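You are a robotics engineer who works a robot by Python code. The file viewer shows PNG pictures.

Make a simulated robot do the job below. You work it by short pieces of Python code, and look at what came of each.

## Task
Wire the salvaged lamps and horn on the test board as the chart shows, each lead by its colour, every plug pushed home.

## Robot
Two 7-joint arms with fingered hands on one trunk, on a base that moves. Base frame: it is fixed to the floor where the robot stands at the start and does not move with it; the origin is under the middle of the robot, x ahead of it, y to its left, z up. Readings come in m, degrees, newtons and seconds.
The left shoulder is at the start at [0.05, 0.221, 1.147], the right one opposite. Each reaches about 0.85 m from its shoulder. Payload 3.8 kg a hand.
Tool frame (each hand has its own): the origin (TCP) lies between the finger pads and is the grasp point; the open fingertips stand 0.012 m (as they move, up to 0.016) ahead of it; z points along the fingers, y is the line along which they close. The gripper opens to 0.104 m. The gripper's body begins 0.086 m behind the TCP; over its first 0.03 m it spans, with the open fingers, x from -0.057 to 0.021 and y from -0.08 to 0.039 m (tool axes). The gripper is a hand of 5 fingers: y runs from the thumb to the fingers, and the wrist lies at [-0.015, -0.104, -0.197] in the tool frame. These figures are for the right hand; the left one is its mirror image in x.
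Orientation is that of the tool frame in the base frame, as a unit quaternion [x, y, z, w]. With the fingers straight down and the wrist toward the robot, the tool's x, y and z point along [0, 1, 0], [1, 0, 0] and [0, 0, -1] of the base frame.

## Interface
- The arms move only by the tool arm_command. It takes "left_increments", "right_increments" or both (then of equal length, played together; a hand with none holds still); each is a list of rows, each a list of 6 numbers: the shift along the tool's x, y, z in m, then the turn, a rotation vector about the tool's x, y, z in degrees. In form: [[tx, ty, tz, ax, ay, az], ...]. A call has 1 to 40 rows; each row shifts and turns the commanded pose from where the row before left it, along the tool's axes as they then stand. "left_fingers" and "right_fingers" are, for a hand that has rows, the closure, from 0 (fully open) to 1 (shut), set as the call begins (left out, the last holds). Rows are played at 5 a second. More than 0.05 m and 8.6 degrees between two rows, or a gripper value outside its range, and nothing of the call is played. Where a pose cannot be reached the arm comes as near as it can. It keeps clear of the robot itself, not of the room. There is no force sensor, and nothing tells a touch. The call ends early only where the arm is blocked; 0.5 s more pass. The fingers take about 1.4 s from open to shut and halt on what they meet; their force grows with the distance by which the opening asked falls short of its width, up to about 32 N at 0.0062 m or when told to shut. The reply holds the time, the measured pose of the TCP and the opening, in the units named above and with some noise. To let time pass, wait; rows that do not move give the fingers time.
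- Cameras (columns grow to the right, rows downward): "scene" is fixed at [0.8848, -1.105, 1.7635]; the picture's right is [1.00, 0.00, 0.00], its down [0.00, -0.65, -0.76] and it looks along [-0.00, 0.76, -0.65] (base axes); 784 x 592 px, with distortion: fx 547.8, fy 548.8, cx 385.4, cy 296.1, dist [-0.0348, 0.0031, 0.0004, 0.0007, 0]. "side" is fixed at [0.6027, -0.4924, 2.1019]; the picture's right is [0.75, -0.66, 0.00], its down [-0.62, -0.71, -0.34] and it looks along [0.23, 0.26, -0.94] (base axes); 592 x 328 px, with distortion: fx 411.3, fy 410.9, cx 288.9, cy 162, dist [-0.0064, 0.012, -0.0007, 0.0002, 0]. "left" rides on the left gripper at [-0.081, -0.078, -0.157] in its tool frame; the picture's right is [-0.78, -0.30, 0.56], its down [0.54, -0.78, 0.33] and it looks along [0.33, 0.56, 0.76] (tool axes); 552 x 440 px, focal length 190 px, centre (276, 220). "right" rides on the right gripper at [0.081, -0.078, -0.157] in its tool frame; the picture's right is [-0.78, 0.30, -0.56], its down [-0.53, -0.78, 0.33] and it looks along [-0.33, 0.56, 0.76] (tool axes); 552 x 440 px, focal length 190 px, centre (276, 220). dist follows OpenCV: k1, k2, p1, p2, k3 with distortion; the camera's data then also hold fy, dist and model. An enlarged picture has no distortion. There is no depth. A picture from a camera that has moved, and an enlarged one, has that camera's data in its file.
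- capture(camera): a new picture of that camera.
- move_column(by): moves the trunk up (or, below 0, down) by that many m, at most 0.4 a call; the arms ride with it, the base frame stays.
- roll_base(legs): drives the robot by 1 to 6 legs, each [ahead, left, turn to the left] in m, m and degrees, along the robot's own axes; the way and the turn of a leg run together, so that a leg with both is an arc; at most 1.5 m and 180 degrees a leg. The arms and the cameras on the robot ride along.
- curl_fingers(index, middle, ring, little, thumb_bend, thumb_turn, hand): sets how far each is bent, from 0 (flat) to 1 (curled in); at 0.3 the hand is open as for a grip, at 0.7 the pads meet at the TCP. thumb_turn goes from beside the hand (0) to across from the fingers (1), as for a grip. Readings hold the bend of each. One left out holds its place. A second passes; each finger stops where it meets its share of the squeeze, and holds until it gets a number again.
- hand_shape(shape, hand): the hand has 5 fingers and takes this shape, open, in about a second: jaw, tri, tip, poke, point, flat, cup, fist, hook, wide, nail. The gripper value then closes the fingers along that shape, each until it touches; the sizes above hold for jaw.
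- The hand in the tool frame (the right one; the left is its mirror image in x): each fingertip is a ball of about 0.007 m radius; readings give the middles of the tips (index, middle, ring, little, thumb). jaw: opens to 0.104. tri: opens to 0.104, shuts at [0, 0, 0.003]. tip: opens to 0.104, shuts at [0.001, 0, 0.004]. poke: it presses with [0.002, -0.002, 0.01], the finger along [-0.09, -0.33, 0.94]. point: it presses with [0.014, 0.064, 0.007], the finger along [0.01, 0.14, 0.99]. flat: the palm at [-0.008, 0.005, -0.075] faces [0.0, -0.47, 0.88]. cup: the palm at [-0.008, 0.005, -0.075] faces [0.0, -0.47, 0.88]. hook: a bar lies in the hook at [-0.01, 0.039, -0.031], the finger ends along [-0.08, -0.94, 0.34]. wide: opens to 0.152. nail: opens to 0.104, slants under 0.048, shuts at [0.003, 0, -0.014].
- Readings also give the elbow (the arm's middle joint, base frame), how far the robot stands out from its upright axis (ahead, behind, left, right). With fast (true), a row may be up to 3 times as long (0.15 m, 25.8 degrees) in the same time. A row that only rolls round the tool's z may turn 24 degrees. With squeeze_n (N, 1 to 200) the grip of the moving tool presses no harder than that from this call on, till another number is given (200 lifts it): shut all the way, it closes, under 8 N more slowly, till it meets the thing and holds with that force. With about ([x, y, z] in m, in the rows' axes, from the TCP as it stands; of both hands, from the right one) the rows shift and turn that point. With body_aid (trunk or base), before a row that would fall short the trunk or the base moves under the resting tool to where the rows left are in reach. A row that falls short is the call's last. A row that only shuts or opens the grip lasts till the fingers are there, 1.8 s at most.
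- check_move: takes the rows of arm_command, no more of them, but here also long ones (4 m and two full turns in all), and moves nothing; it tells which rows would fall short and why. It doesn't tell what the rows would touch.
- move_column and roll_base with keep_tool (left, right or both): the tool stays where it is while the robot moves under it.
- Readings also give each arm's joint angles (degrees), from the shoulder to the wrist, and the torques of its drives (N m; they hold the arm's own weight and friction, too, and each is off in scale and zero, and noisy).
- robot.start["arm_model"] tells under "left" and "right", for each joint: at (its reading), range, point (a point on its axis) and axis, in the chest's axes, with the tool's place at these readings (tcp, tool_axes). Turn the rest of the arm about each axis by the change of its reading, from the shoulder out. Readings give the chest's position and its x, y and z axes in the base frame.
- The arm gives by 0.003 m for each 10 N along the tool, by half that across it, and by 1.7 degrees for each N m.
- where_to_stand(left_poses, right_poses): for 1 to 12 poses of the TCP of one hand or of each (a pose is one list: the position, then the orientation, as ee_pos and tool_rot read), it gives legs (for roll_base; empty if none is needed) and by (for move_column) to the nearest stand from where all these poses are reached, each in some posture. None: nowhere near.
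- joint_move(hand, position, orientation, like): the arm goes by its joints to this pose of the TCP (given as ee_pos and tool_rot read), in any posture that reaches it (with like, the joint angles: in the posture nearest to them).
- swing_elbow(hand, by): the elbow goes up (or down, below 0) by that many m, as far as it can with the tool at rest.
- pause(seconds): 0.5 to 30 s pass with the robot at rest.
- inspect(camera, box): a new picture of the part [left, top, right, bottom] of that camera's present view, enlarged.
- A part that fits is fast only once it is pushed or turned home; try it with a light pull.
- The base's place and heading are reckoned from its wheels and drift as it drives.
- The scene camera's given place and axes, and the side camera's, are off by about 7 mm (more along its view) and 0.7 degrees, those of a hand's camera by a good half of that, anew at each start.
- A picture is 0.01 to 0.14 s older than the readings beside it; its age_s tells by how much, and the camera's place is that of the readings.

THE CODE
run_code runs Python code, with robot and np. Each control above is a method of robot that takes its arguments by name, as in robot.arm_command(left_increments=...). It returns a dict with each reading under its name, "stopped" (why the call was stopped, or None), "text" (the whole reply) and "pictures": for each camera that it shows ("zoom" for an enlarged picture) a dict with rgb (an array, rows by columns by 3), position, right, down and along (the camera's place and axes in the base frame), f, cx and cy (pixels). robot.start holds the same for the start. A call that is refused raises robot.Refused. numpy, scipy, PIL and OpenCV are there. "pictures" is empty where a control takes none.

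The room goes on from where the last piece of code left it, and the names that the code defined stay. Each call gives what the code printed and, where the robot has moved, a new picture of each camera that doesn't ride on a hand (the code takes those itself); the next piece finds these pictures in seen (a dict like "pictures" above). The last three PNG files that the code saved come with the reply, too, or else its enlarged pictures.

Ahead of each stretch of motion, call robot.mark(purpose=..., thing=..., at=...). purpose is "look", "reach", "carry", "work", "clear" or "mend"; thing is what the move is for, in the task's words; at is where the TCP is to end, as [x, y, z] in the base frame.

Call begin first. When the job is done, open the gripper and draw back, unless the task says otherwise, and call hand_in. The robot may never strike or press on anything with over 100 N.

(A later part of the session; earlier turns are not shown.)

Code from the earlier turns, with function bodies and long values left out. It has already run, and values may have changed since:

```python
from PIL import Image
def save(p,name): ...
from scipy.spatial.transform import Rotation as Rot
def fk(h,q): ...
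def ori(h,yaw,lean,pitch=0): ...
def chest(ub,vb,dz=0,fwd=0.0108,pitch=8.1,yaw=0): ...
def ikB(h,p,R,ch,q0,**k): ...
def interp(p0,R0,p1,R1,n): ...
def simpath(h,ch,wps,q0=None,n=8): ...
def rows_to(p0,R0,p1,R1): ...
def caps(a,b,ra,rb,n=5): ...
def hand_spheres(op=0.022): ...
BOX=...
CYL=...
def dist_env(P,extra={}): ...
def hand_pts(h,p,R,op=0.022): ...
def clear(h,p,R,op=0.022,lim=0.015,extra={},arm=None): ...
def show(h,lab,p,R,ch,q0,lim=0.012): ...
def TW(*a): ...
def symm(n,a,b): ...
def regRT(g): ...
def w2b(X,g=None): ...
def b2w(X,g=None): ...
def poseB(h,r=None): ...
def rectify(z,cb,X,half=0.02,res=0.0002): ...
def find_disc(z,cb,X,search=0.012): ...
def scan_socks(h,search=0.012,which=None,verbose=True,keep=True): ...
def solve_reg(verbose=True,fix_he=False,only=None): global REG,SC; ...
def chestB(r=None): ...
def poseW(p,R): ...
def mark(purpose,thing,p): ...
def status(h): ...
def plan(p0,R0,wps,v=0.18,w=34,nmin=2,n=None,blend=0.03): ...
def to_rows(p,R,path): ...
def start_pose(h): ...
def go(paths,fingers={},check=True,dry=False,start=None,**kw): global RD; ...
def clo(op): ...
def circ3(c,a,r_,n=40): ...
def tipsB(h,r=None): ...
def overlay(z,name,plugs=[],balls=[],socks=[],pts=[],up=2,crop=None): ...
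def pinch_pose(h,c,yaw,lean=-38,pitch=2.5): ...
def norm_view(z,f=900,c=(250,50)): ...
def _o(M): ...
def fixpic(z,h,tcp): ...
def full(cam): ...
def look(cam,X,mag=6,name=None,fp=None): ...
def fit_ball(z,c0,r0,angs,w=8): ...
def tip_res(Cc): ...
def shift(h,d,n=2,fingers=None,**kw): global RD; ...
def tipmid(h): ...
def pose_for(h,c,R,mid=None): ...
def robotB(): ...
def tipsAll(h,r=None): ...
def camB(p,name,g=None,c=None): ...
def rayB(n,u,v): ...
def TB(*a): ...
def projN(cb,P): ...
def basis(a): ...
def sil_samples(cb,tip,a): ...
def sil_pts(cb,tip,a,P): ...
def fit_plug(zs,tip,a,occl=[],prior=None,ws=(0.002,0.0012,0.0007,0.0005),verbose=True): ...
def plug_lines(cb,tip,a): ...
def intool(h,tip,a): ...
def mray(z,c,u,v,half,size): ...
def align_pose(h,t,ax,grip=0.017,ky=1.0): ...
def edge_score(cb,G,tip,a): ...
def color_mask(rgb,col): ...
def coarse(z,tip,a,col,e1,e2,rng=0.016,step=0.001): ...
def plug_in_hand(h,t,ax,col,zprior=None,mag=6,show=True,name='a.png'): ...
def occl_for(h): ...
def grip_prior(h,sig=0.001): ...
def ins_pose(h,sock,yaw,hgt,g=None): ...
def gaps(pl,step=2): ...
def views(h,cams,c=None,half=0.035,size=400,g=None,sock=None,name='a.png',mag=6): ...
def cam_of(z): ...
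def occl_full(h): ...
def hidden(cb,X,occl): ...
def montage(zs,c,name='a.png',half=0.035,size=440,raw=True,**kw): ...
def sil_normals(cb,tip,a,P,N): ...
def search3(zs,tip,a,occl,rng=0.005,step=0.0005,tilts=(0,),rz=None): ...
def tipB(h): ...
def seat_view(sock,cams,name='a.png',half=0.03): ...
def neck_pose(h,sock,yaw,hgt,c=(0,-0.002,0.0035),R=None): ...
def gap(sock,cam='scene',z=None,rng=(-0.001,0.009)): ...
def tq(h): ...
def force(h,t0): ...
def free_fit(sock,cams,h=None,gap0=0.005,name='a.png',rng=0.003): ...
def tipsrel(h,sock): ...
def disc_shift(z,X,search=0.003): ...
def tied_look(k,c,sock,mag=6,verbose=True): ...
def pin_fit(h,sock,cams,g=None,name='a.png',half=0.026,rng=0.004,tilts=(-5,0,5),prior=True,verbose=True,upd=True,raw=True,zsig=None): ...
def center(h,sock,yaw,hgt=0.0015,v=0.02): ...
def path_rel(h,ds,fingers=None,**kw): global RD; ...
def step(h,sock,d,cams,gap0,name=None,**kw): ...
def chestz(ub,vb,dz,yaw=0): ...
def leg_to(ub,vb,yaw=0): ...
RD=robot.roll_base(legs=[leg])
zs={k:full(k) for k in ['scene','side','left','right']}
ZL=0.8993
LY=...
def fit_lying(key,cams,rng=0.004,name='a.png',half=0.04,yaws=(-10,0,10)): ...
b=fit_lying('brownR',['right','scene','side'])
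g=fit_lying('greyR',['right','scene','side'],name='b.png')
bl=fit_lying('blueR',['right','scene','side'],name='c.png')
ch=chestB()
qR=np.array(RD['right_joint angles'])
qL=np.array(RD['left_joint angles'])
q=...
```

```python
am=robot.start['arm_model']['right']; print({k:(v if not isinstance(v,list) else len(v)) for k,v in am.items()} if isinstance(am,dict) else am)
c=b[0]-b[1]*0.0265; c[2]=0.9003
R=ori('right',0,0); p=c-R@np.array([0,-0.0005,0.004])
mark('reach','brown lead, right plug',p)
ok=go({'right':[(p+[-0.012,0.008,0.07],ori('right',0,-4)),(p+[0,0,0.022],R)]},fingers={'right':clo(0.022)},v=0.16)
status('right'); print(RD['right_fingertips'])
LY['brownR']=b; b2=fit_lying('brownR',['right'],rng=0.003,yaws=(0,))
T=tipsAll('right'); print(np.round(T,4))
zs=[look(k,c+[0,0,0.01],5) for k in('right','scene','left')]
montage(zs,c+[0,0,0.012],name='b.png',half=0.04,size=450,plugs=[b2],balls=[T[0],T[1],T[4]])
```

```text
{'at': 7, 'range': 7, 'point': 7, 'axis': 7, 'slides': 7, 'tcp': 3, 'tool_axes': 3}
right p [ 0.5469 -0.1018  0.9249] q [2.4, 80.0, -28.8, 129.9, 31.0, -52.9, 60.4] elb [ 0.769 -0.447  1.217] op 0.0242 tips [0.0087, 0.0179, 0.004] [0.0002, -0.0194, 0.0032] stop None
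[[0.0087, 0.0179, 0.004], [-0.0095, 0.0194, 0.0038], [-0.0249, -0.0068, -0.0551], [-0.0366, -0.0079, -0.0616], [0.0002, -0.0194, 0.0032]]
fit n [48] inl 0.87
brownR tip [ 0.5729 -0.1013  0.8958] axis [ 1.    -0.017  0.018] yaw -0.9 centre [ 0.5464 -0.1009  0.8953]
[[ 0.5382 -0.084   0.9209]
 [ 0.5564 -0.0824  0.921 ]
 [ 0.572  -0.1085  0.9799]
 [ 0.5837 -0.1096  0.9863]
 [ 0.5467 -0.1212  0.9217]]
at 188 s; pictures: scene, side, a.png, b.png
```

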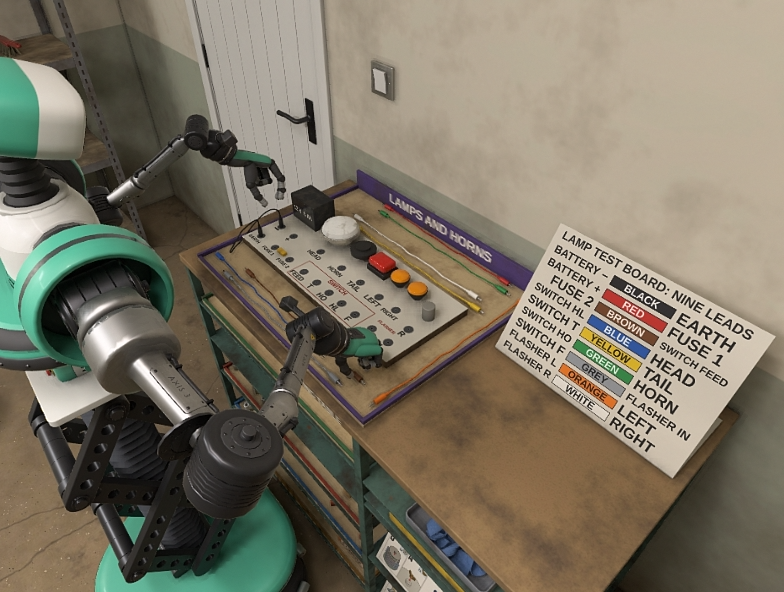

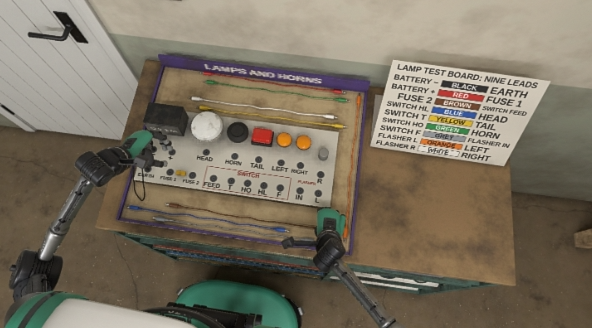

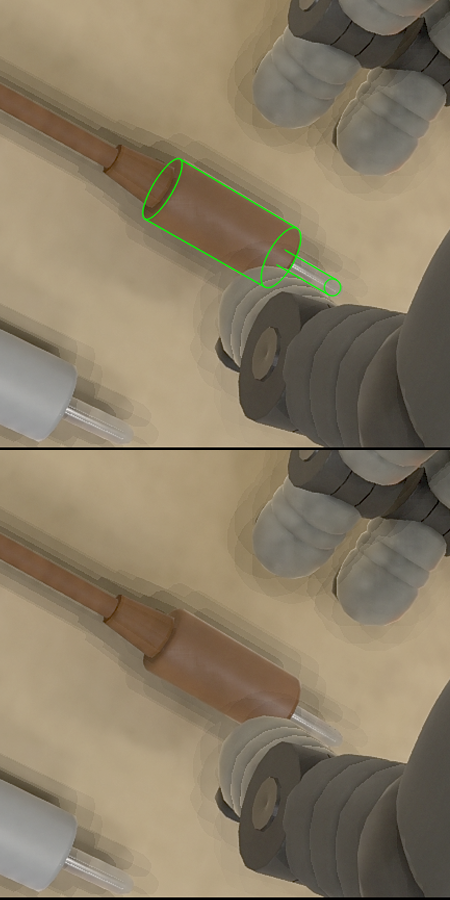

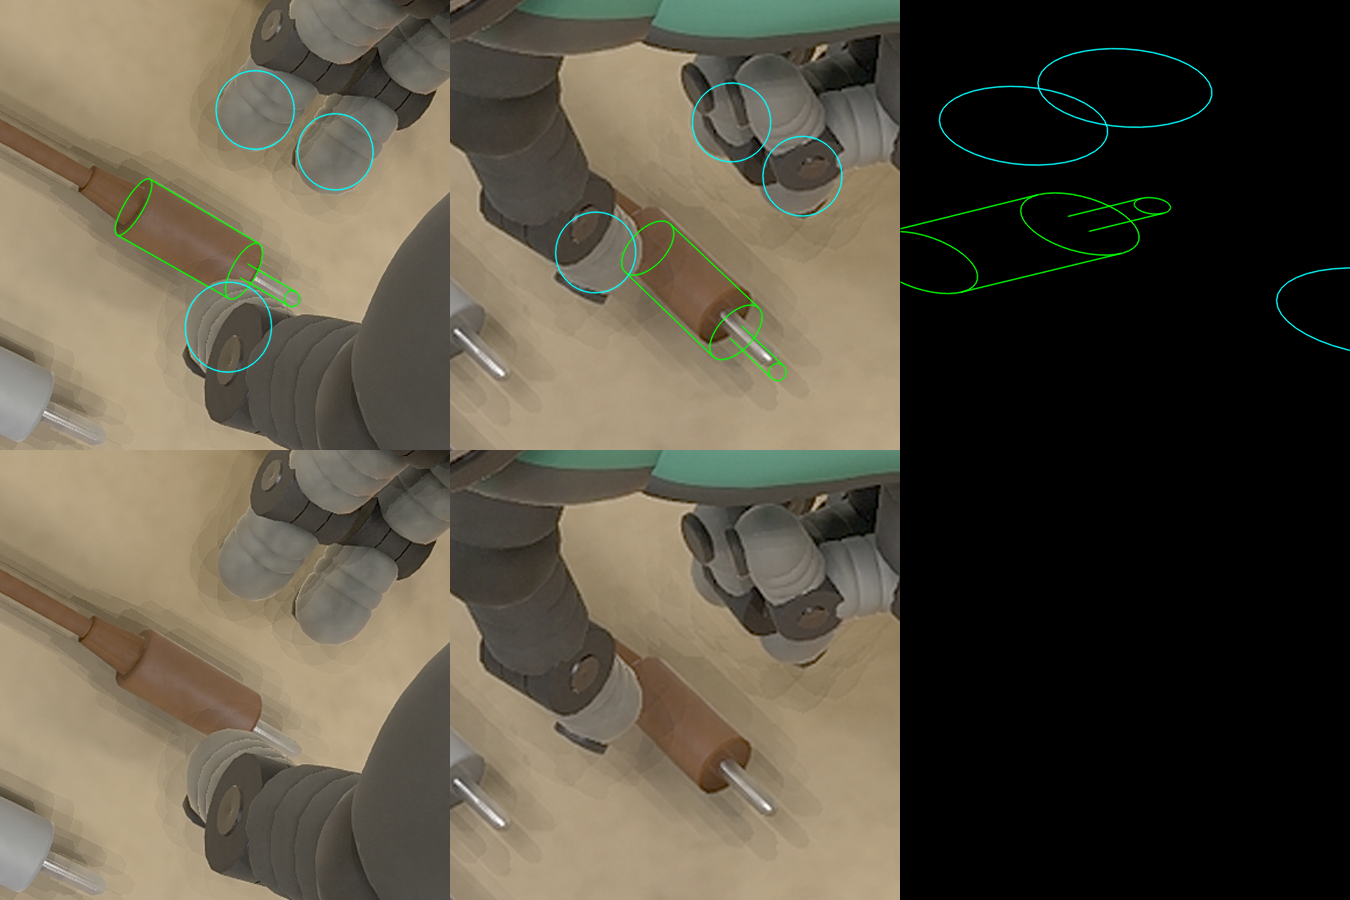

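```python
print(am['range'])
T=np.array(tipsAll('right')); mid=((T[0]+T[1])/2+T[4])/2
d=np.array([0.5443,-0.1022,0.9005])-mid; print(d)
T0=tq('right')
path_rel('right',[[d[0]*0.6,d[1]*0.6,d[2]*0.35],[d[0]*0.4,d[1]*0.4,d[2]*0.35],[0,0,d[2]*0.2],[0,0,d[2]*0.1]])
status('right'); print('F',force('right',T0).round(1)); T=np.array(tipsAll('right')); print(T[[0,1,4]].round(4))
zs=[look(k,c+[0,0,0.003],6) for k in('right','scene')]
montage(zs,c+[0,0,0.003],name='b.png',half=0.03,size=600,plugs=[b],balls=[T[0],T[1],T[4]])
```

```text
[[-66.0, 170.0], [-23.0, 147.0], [-147.0, 147.0], [2.0, 144.0], [-164.0, 164.0], [-115.0, 115.0], [-172.0, 172.0]]
[-0.0027  0.     -0.0208]
right p [ 0.5436 -0.1024  0.9042] q [1.7, 76.3, -30.5, 127.9, 27.3, -52.8, 60.0] elb [ 0.762 -0.445  1.199] op 0.0242 tips [0.0087, 0.0179, 0.004] [0.0002, -0.0194, 0.0032] stop None
F [ 0.4  0.  -0.3]
[[ 0.5349 -0.0845  0.9001]
 [ 0.5528 -0.0835  0.8993]
 [ 0.5434 -0.1218  0.901 ]]
at 189 s; pictures: scene, side, b.png
```

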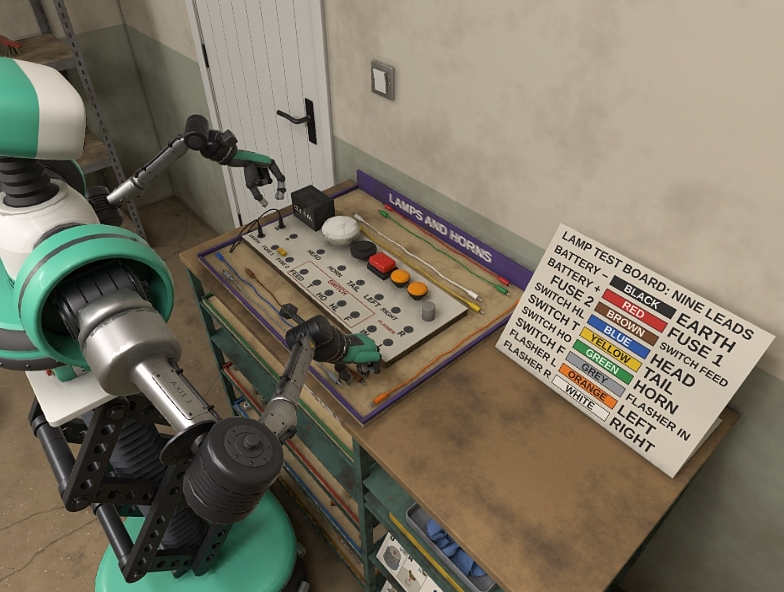

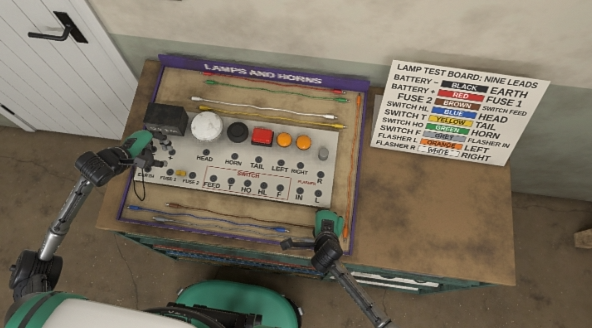

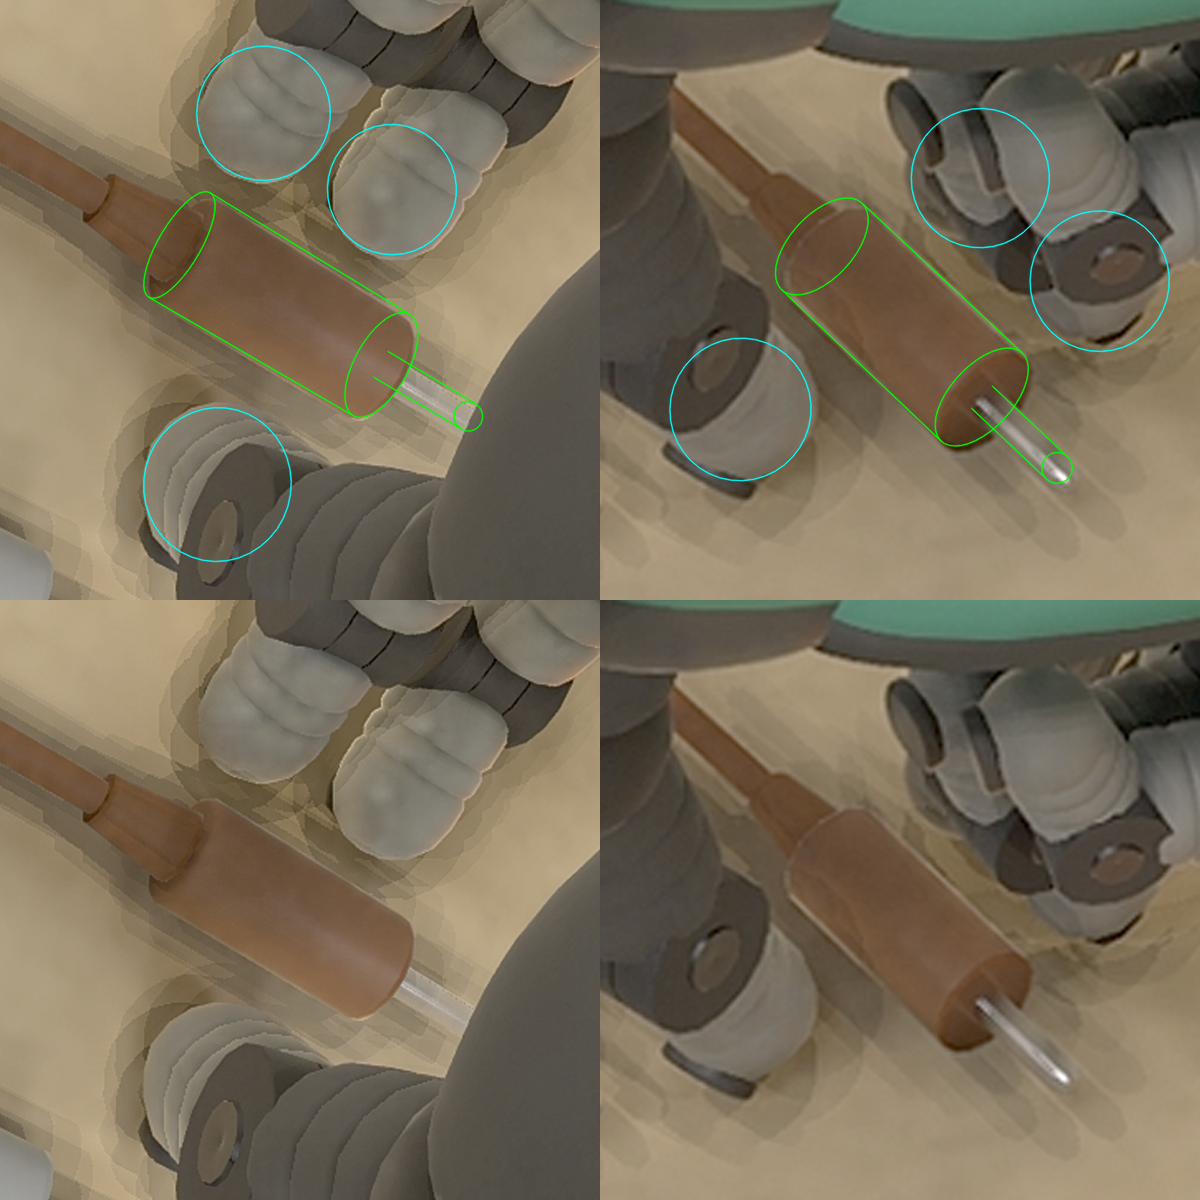

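```python
shift('right',[0.0005,0,-0.0013],n=1)
F=force('right',T0); print('F',F.round(1),np.array(tipsAll('right'))[[0,1,4]].round(4))
if abs(F[2])<1.2:
    shift('right',[0,0,-0.0008],n=1); F=force('right',T0); print('F',F.round(1),np.array(tipsAll('right'))[[0,1,4]].round(4))
shift('right',[0,0,0],n=1,fingers=1,squeeze_n=4)
status('right'); print('F',force('right',T0).round(1)); T=np.array(tipsAll('right')); print(T[[0,1,4]].round(4),RD['right_fingertips'])
zs=[look(k,c+[0,0,0.003],6) for k in('right','scene')]
montage(zs,c+[0,0,0.003],name='b.png',half=0.03,size=600,plugs=[b],balls=[T[0],T[1],T[4]])
```

```text
F [-1.4  4.4 -1. ] [[ 0.5345 -0.0846  0.9005]
 [ 0.5525 -0.0843  0.9024]
 [ 0.5429 -0.1173  0.903 ]]
F [-1.3  4.3  1.8] [[ 0.536  -0.0839  0.9008]
 [ 0.5536 -0.0831  0.9016]
 [ 0.5437 -0.1184  0.9029]]
right p [ 0.5421 -0.1025  0.9056] q [1.8, 76.3, -30.4, 127.7, 27.7, -52.5, 59.7] elb [ 0.763 -0.447  1.195] op 0.0043 tips [0.0093, 0.0082, 0.0047] [-0.0005, -0.0158, 0.0045] stop None
F [ 0.7 -2.   5.9]
[[ 0.5328 -0.0943  0.9009]
 [ 0.5512 -0.0941  0.9013]
 [ 0.5426 -0.1183  0.9011]] [[0.0093, 0.0082, 0.0047], [-0.0091, 0.0084, 0.0042], [-0.0245, -0.007, -0.0551], [-0.0358, -0.0082, -0.062], [-0.0005, -0.0158, 0.0045]]
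at 192 s; pictures: scene, side, b.png
```

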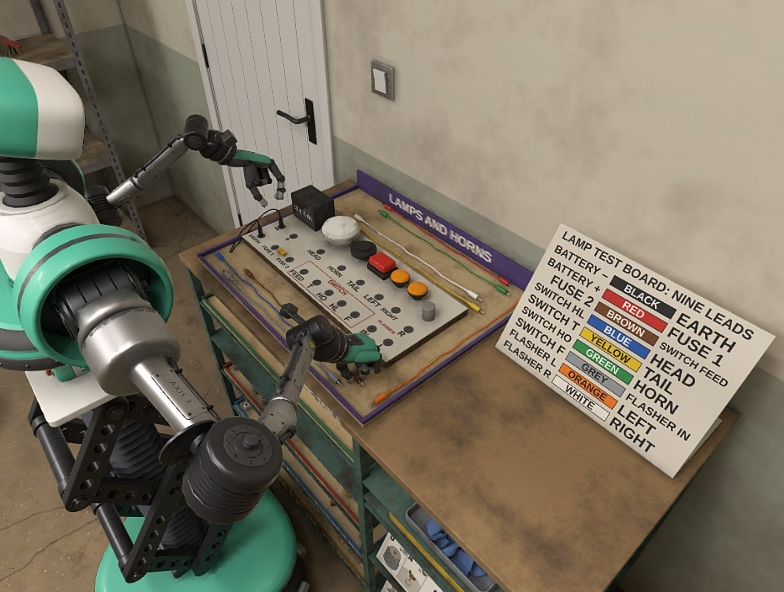

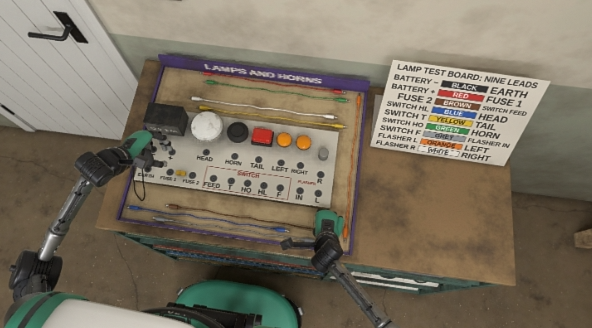

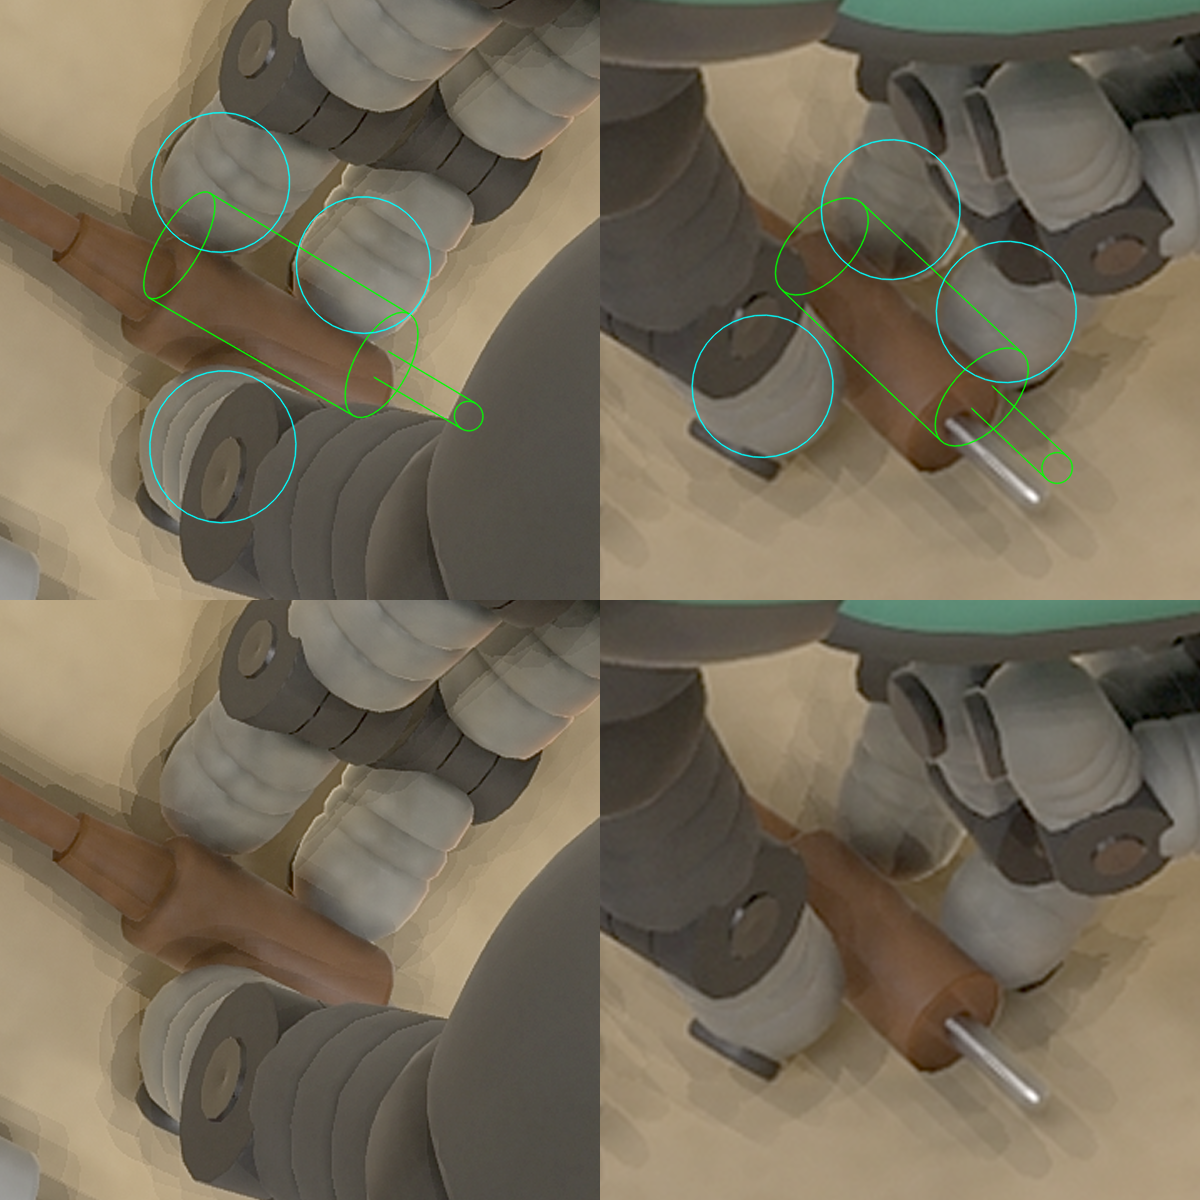

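```python
mark('carry','brown lead',[0.24,-0.085,1.49])
path_rel('right',[[0,0,0.004],[0,0,0.008],[0,0,0.008],[0,0,0.01],[0,0,0.01]])
status('right'); print(RD['right_fingertips'])
p,R=poseB('right'); T=np.array(tipsAll('right'))
zs=[look(k,p,6) for k in('right','scene')]
montage(zs,p,name='b.png',half=0.04,size=600,raw=False)
```

```text
right p [ 0.5427 -0.1027  0.9429] q [3.0, 82.0, -27.2, 132.2, 33.3, -54.1, 61.0] elb [ 0.771 -0.442  1.225] op 0.0044 tips [0.0083, 0.0086, 0.0055] [0.0006, -0.0145, 0.0035] stop None
[[0.0083, 0.0086, 0.0055], [-0.0086, 0.0094, 0.0042], [-0.0243, -0.0056, -0.063], [-0.0368, -0.0073, -0.0681], [0.0006, -0.0145, 0.0035]]
at 193 s; pictures: scene, side, b.png
```

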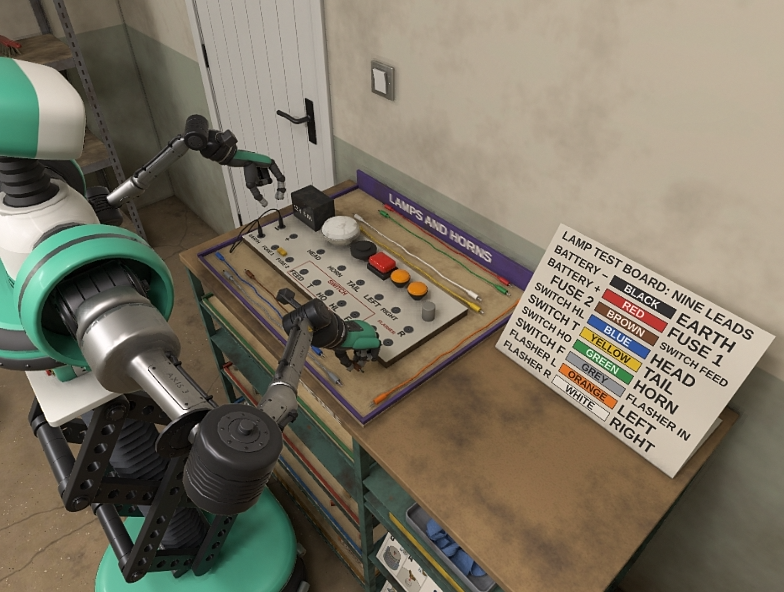

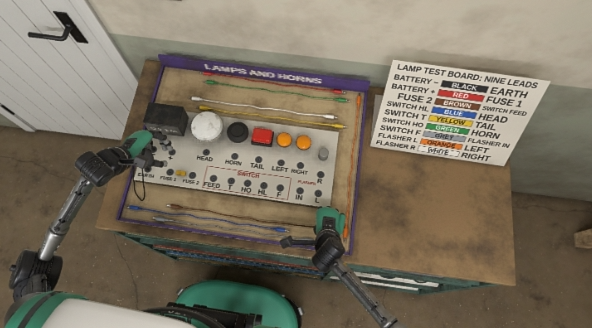

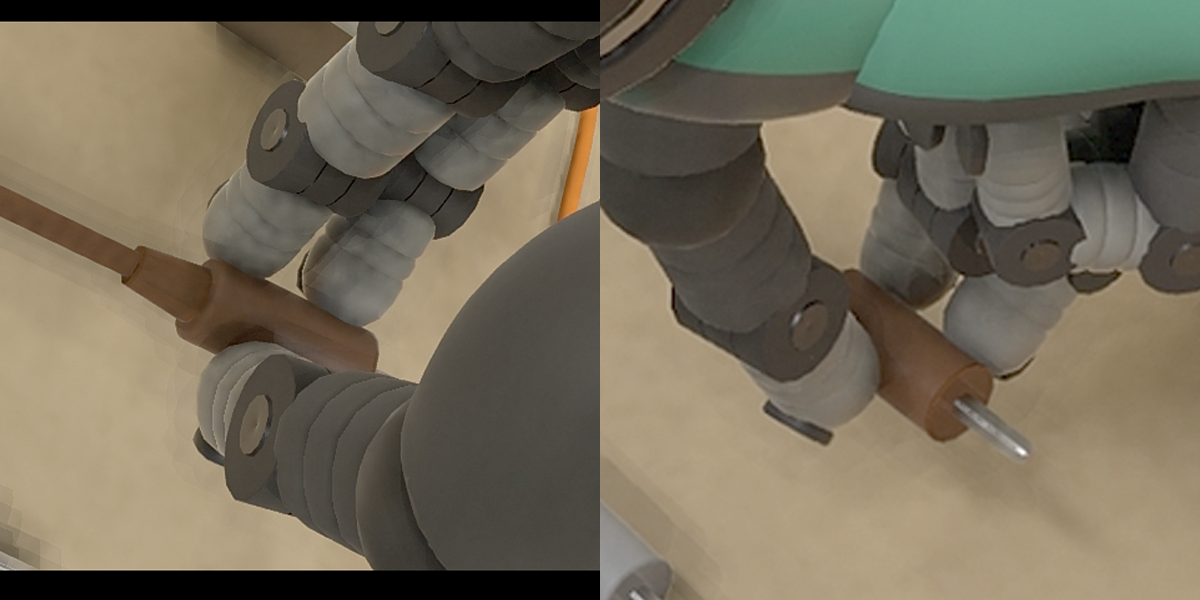

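```python
UC,VC=0.22,-0.085
wr=[(np.array(p),ori('right',*o)) for p,o in [((.48,-.1,1.06),(5,25,0)),((.39,-.095,1.2),(30,45,5)),((.28,-.09,1.3),(60,58,10)),((UC,VC,1.37),(78,65,15)),((UC,VC,1.49),(85,68,15))]]
wl=[(np.array([0.085,-0.085,1.07]),ori('left',0,-15)),(np.array([0.10,-0.085,1.055]),ori('left',0,-13))]
pl=go({'right':wr,'left':wl},dry=True,v=0.16,blend=0.05); gaps(pl,3)
# distance of the straight cable from the left hand along the way
for (a,Ra),(bb,Rb) in list(zip(pl['left'],pl['right']))[::3]:
    A=np.vstack(list(hand_pts('left',a,Ra,0.045).values())); far=np.array([0.11,-0.097,0.9]); d=bb-far
    if np.linalg.norm(d)>0.446: far[0]=bb[0]-np.sqrt(max(0.446**2-d[2]**2,0))
    S=far+np.linspace(0,1,40)[:,None]*(bb-far); print('%.3f'%(np.linalg.norm(A[:,None,:3]-S[None],axis=2)-A[:,None,3]).min(),end=' ')
```

```text
CHECK 23 every row is in reach
left 
0.47/0.321 0.42/0.241 0.36/0.174 0.33/0.151 0.30/0.112 0.31/0.097 0.37/0.156 0.45/0.220 0.45/0.225 
0.181 0.171 0.153 0.127 0.098 0.077 0.095 0.085
at 193 s; pictures: scene, side
```

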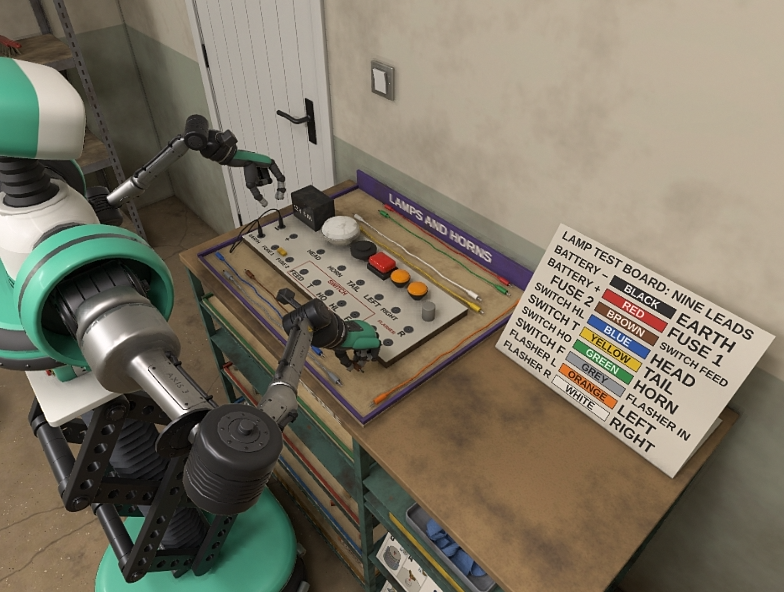

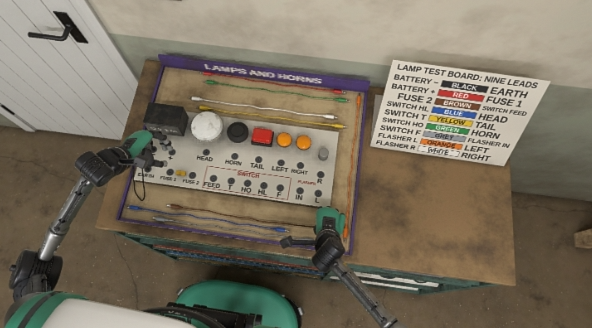

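```python
mark('carry','brown lead',wr[-1][0])
ok=go({'right':wr,'left':wl},fingers={'left':clo(0.05)},v=0.16,blend=0.05)
status('right'); status('left'); print(RD['right_fingertips'])
z=full('left'); save(z,'a.png'); z=full('right'); save(z,'b.png')
```

```text
right p [ 0.2211 -0.0821  1.4906] q [109.0, 29.1, -53.8, 118.9, 56.7, -74.8, -6.6] elb [ 0.607 -0.224  1.382] op 0.0033 tips [0.0083, 0.0086, 0.0055] [0.0006, -0.0146, 0.0043] stop None
left p [ 0.0979 -0.0851  1.0542] q [14.3, 45.2, -14.4, 137.4, 39.0, -87.9, 48.0] elb [-0.161 -0.395  1.083] op 0.0493 tips [-0.0097, 0.0317, 0.0044] [0.0005, -0.0332, 0.0034] stop None
[[0.0083, 0.0086, 0.0055], [-0.0087, 0.0094, 0.004], [-0.0243, -0.0056, -0.063], [-0.0363, -0.0071, -0.0682], [0.0006, -0.0146, 0.0043]]
at 198 s; pictures: scene, side, a.png, b.png
```

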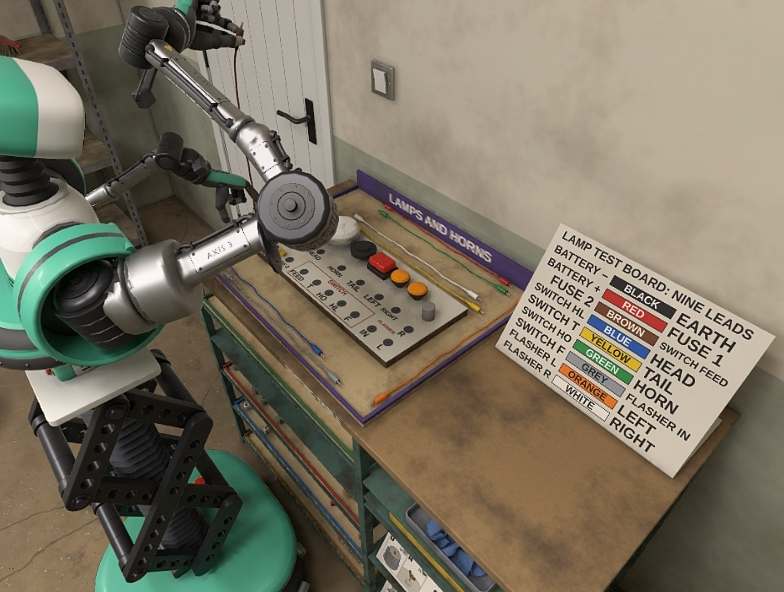

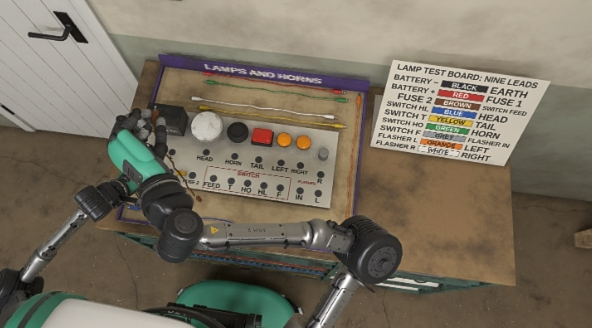

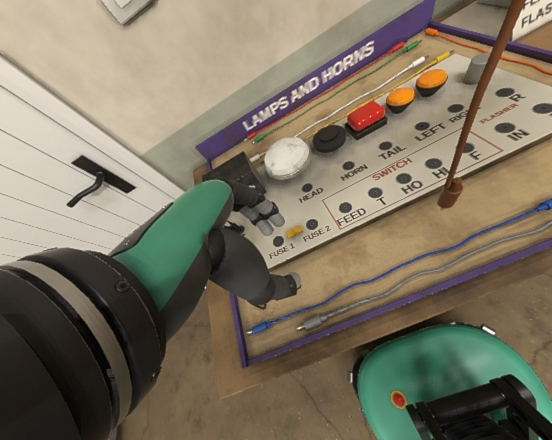

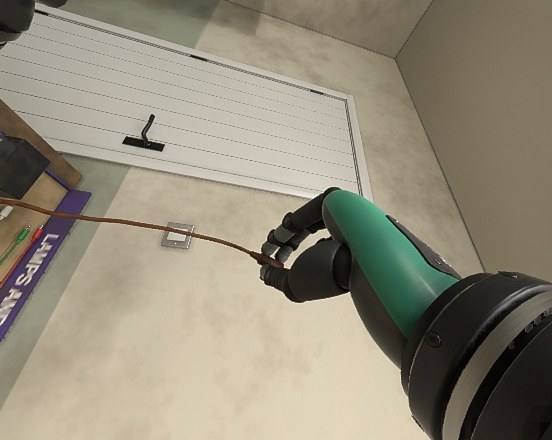

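```python
import time
def track(h,col,tip0,n=8,dt=0.17,rng=0.05,name='a.png',a=np.array([0,0,-1.])):
    zs=[];ts=[]
    for i in range(n):
        r=robot.capture(camera=h); z=r['pictures'][h]; z['cam']=h; zs.append(fixpic(z,h,RD[h+'_ee_pos'])); ts.append(r['clock']-z.get('age_s',0)); time.sleep(dt)
    P=[]
    for z in zs:
        t,sc=coarse(z,tip0,a,col,np.array([1.,0,0]),np.array([0,1.,0]),rng=rng,step=0.0025)
        t,sc=coarse(z,t,a,col,np.array([1.,0,0]),np.array([0,1.,0]),rng=0.002,step=0.0007); P.append(np.r_[t,sc])
    P=np.array(P); print(np.c_[np.array(ts)-ts[0],P].round(4))
    if name: montage([zs[0],zs[n//2],zs[-1]],P[:,:3].mean(0)+[0,0,0.03],name=name,half=0.07,size=400,raw=False,plugs=[(P[0,:3],a),(P[n//2,:3],a),(P[-1,:3],a)])
    return np.array(ts),P
ts,P=track('left','brown',np.array([0.22,-0.085,1.02]))
```

```text
Traceback (most recent call last):
  File "code111", line 13, in <module>
    ts,P=track('left','brown',np.array([0.22,-0.085,1.02]))
         ~~~~~^^^^^^^^^^^^^^^^^^^^^^^^^^^^^^^^^^^^^^^^^^^^^
  File "code111", line 5, in track
    r=robot.capture(camera=h); z=r['pictures'][h]; z['cam']=h; zs.append(fixpic(z,h,RD[h+'_ee_pos'])); ts.append(r['clock']-z.get('age_s',0)); time.sleep(dt)
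                                                                                                                 ~^^^^^^^^^
KeyError: 'clock'
at 201 s; pictures: none, as the robot has not moved
```

```python
def track(h,col,tip0,n=8,dt=0.15,rng=0.05,name='a.png',a=np.array([0,0,-1.])):
    zs=[];ts=[]
    for i in range(n):
        r=robot.capture(camera=h); z=r['pictures'][h]; z['cam']=h; zs.append(fixpic(z,h,RD[h+'_ee_pos'])); ts.append(time.time())
        if i==0: print(r['text'][:200],[k for k in z if k!='rgb'])
        time.sleep(dt)
    P=[]
    for z in zs:
        t,sc=coarse(z,tip0,a,col,np.array([1.,0,0]),np.array([0,1.,0]),rng=rng,step=0.0025)
        t,sc=coarse(z,t,a,col,np.array([1.,0,0]),np.array([0,1.,0]),rng=0.002,step=0.0007); P.append(np.r_[t,sc])
    P=np.array(P); print(np.c_[np.array(ts)-ts[0],P].round(4))
    if name: montage([zs[0],zs[n//2],zs[-1]],P[:,:3].mean(0)+[0,0,0.03],name=name,half=0.07,size=400,raw=False,plugs=[(P[0,:3],a),(P[n//2,:3],a),(P[-1,:3],a)])
    return np.array(ts),P
ts,P=track('left','brown',np.array([0.22,-0.085,1.02]))
```

```text
taken ['position', 'right', 'down', 'along', 'f', 'cx', 'cy', 'age_s', 'cam', 'Rt', 'tcp']
[[ 0.      0.249  -0.106   1.02    0.8336]
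 [ 1.9065  0.2162 -0.1013  1.02    0.9506]
 [ 3.7491  0.1837 -0.0895  1.02    0.9484]
 [ 5.3354  0.1705 -0.0792  1.02    0.8312]
 [ 7.0008  0.1855 -0.0781  1.02    0.8832]
 [ 8.684   0.2176 -0.0867  1.02    0.8955]
 [10.2108  0.244  -0.096   1.02    0.9165]
 [11.7652  0.2401 -0.1024  1.02    0.8856]]
at 205 s; pictures: a.png
```

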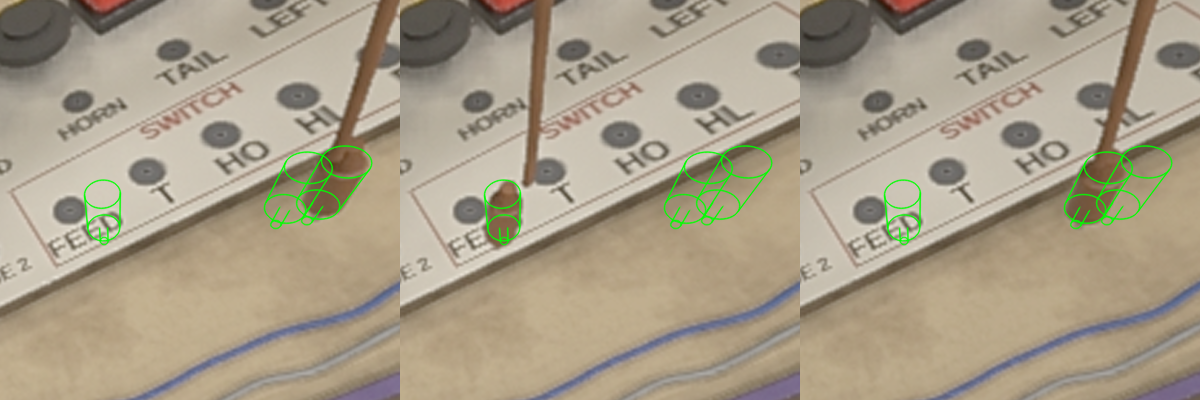

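```python
pc=np.array([0.213,-0.089,1.054])
mark('reach','brown lead, left plug',pc)
ok=go({'left':[(pc,ori('left',0,-13))]},v=0.07)
RD=robot.pause(seconds=1.5)
status('left')
r=plug_in_hand('left',np.array([0,0,0.034]),poseB('left')[1].T@np.array([0,0,-1.]),'brown',zprior=1.02)
zs=[look(k,r[0]+[0,0,0.025],6) for k in('scene','side','right')]
T=tipsAll('left'); montage(zs,r[0]+[0,0,0.025],name='b.png',half=0.05,size=450,plugs=[r[:2]],balls=[T[0],T[1],T[4]])
```

```text
left p [ 0.2138 -0.0883  1.0553] q [28.9, 27.9, -37.1, 133.4, 22.6, -99.3, 57.7] elb [-0.083 -0.325  1.055] op 0.0493 tips [-0.0097, 0.0317, 0.0044] [0.0005, -0.0332, 0.0034] stop None
fit n [40] inl 1.00
coarse 1.00 left tip [-3.5 -8.3 36.6] axis [0.201 0.028 0.979] tilt 11.7 at tips xy [-10.3  -9.2] grip from front 20.3 | board tip [ 0.2255 -0.0967  1.0204] axis [ 0.025  0.024 -0.999]
at 210 s; pictures: scene, side, a.png, b.png
```

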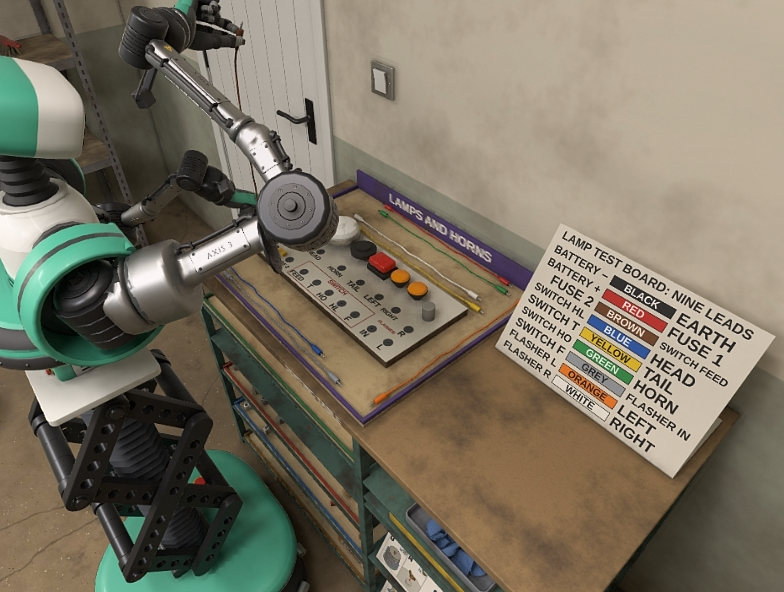

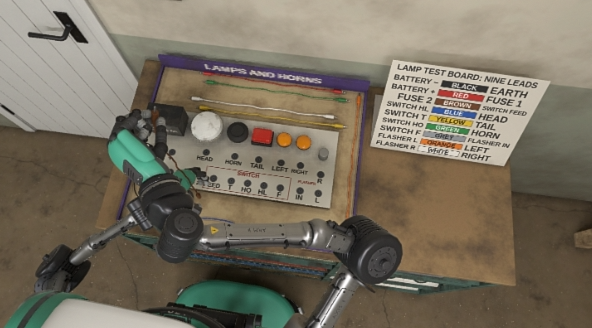

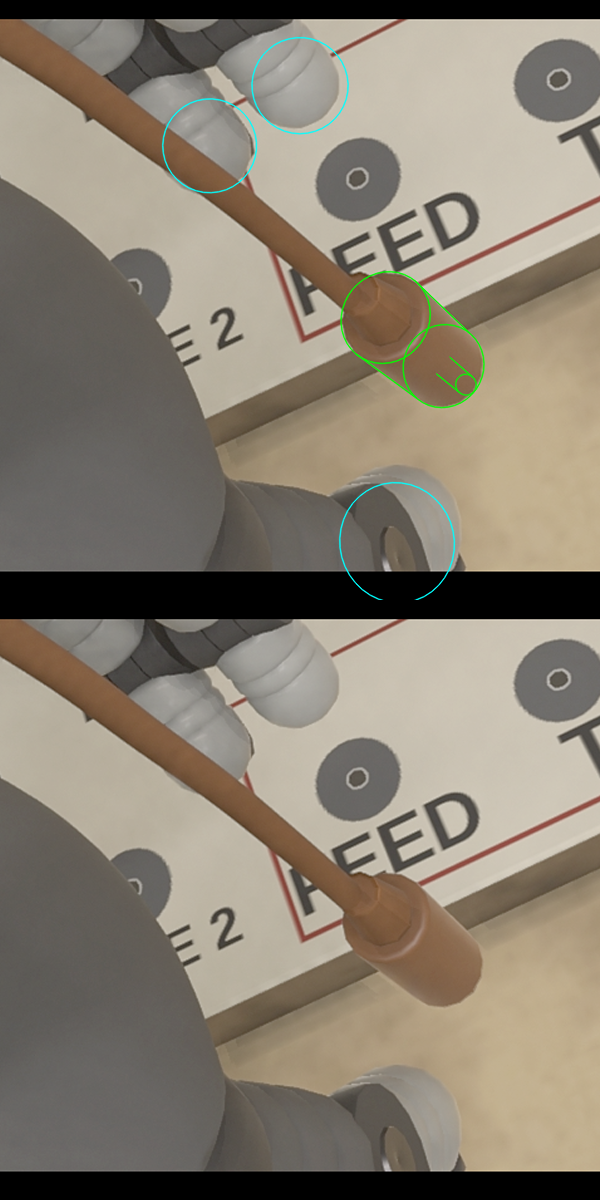

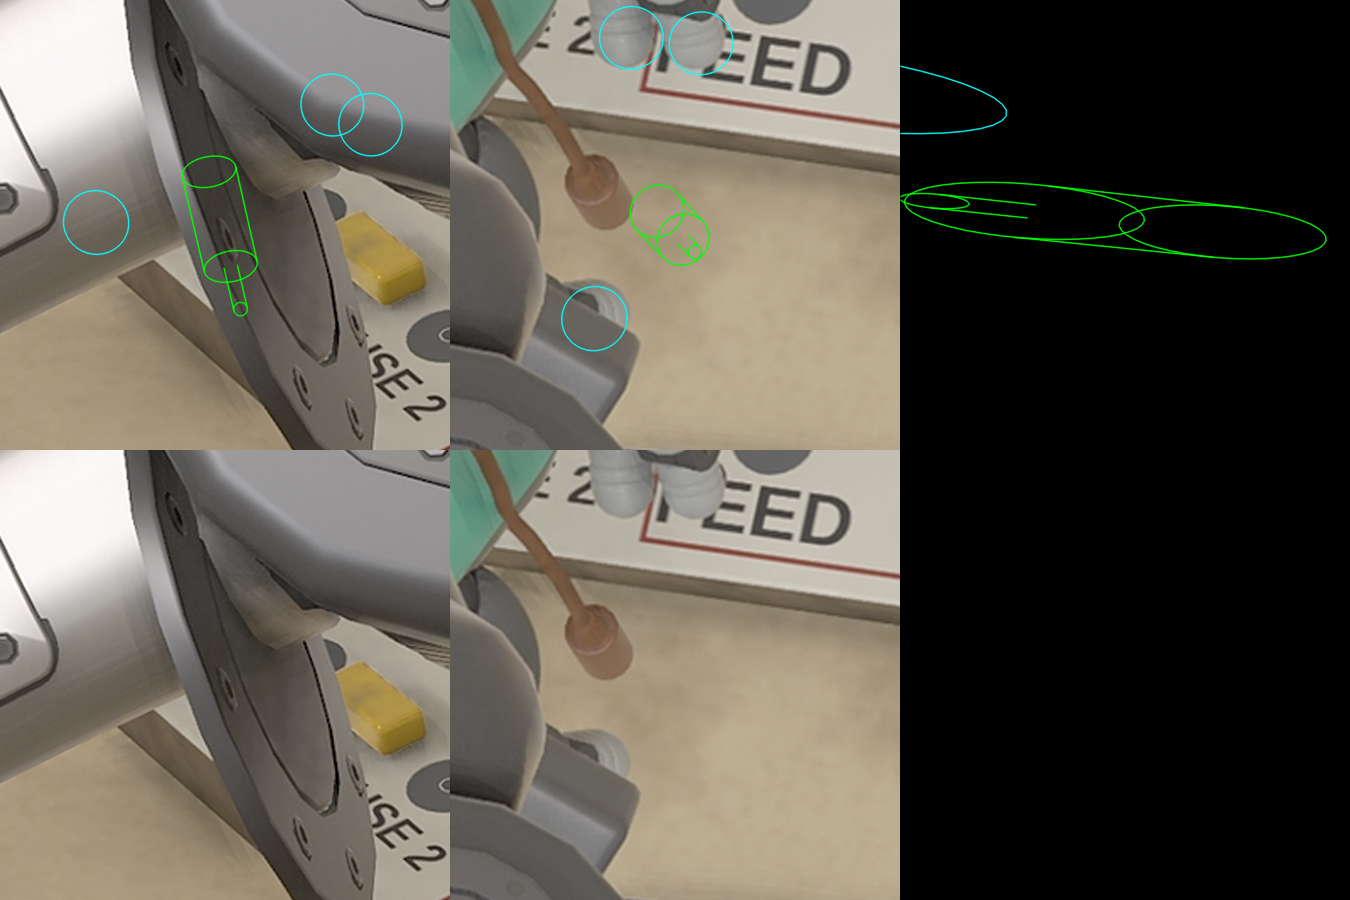

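```python
def watch(h,col,n=3,dt=0.3,zprior=None,t=None):
    out=[]
    for i in range(n):
        r=plug_in_hand(h,np.array([0,0,0.034]) if t is None else t,poseB(h)[1].T@np.array([0,0,-1.]),col,zprior=zprior,show=(i==n-1)); out.append(r); time.sleep(dt)
    return out
o=watch('left','brown',4,zprior=None)
```

```text
fit n [39] inl 0.95
coarse 1.00 left tip [12.4 -3.5 32.7] axis [0.283 0.047 0.958] tilt 16.7 at tips xy [ 3.7 -4.9] grip from front 17.0 | board tip [ 0.2091 -0.092   1.0206] axis [-0.06   0.043 -0.997]
fit n [39] inl 0.95
coarse 1.00 left tip [12.4 -3.5 32.7] axis [0.285 0.049 0.957] tilt 16.8 at tips xy [ 3.7 -5. ] grip from front 17.0 | board tip [ 0.2091 -0.092   1.0206] axis [-0.062  0.044 -0.997]
fit n [39] inl 0.95
coarse 1.00 left tip [12.4 -3.5 32.9] axis [0.284 0.047 0.958] tilt 16.7 at tips xy [ 3.8 -4.9] grip from front 17.2 | board tip [ 0.2091 -0.092   1.0204] axis [-0.06   0.042 -0.997]
fit n [39] inl 0.95
coarse 1.00 left tip [12.4 -3.5 32.8] axis [0.284 0.047 0.958] tilt 16.7 at tips xy [ 3.7 -4.9] grip from front 17.1 | board tip [ 0.2091 -0.092   1.0205] axis [-0.06   0.042 -0.997]
at 213 s; pictures: a.png
```

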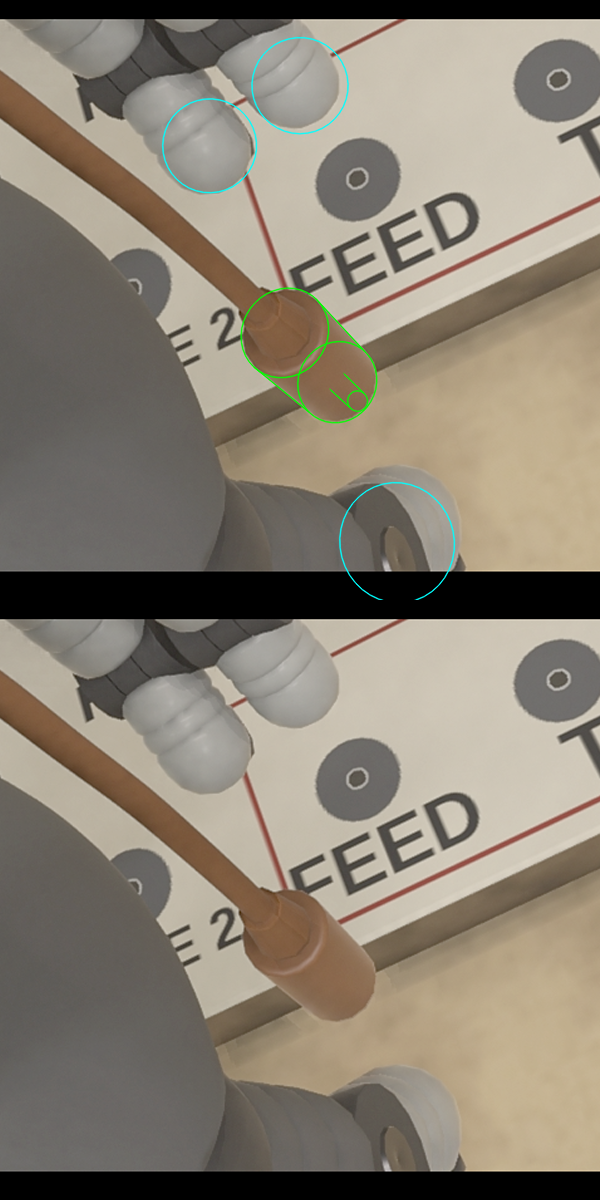

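```python
tip,a,t,ax=o[-1]
p2,R2=align_pose('left',t,ax,grip=0.017,ky=0.4)
go({'left':[(p2,R2)]},fingers={'left':clo(0.028)},v=0.02,w=6,check=False)
r=plug_in_hand('left',np.array([0.008,-0.002,0.033]),ax,'brown',zprior=tip[2],name='b.png')
if abs((r[2]-r[3]*(r[2][2]-0.0035)/r[3][2])[0])<0.0035:
    shift('left',[0,0,0],n=1,fingers=1,squeeze_n=6)
    status('left'); print(RD['left_fingertips'])
    r=plug_in_hand('left',np.array([0.003,-0.003,0.034]),np.array([0.1,0,0.995]),'brown',zprior=tip[2])
```

```text
fit n [35] inl 0.90
coarse 0.99 left tip [ 4.7 -1.7 33.5] axis [0.227 0.038 0.973] tilt 13.3 at tips xy [-2.4 -2.8] grip from front 17.4 | board tip [ 0.2112 -0.0903  1.0205] axis [-0.039  0.036 -0.999]
left p [ 0.2095 -0.0885  1.0543] q [29.7, 28.1, -38.4, 133.6, 21.5, -100.9, 57.4] elb [-0.078 -0.324  1.059] op 0.0012 tips [-0.0093, 0.0111, 0.0053] [0.001, -0.0091, 0.0029] stop None
[[-0.0093, 0.0111, 0.0053], [0.0093, 0.0031, 0.0022], [0.0248, -0.007, -0.0591], [0.0364, -0.0085, -0.0666], [0.001, -0.0091, 0.0029]]
fit n [22] inl 0.89
coarse 0.80 left tip [ 0.6  3.  34.5] axis [0.17  0.003 0.985] tilt 9.8 at tips xy [-4.8  2.9] grip from front 17.9 | board tip [ 0.2154 -0.0856  1.0203] axis [ 0.02   0.002 -1.   ]
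at 217 s; pictures: scene, side, b.png, a.png
```

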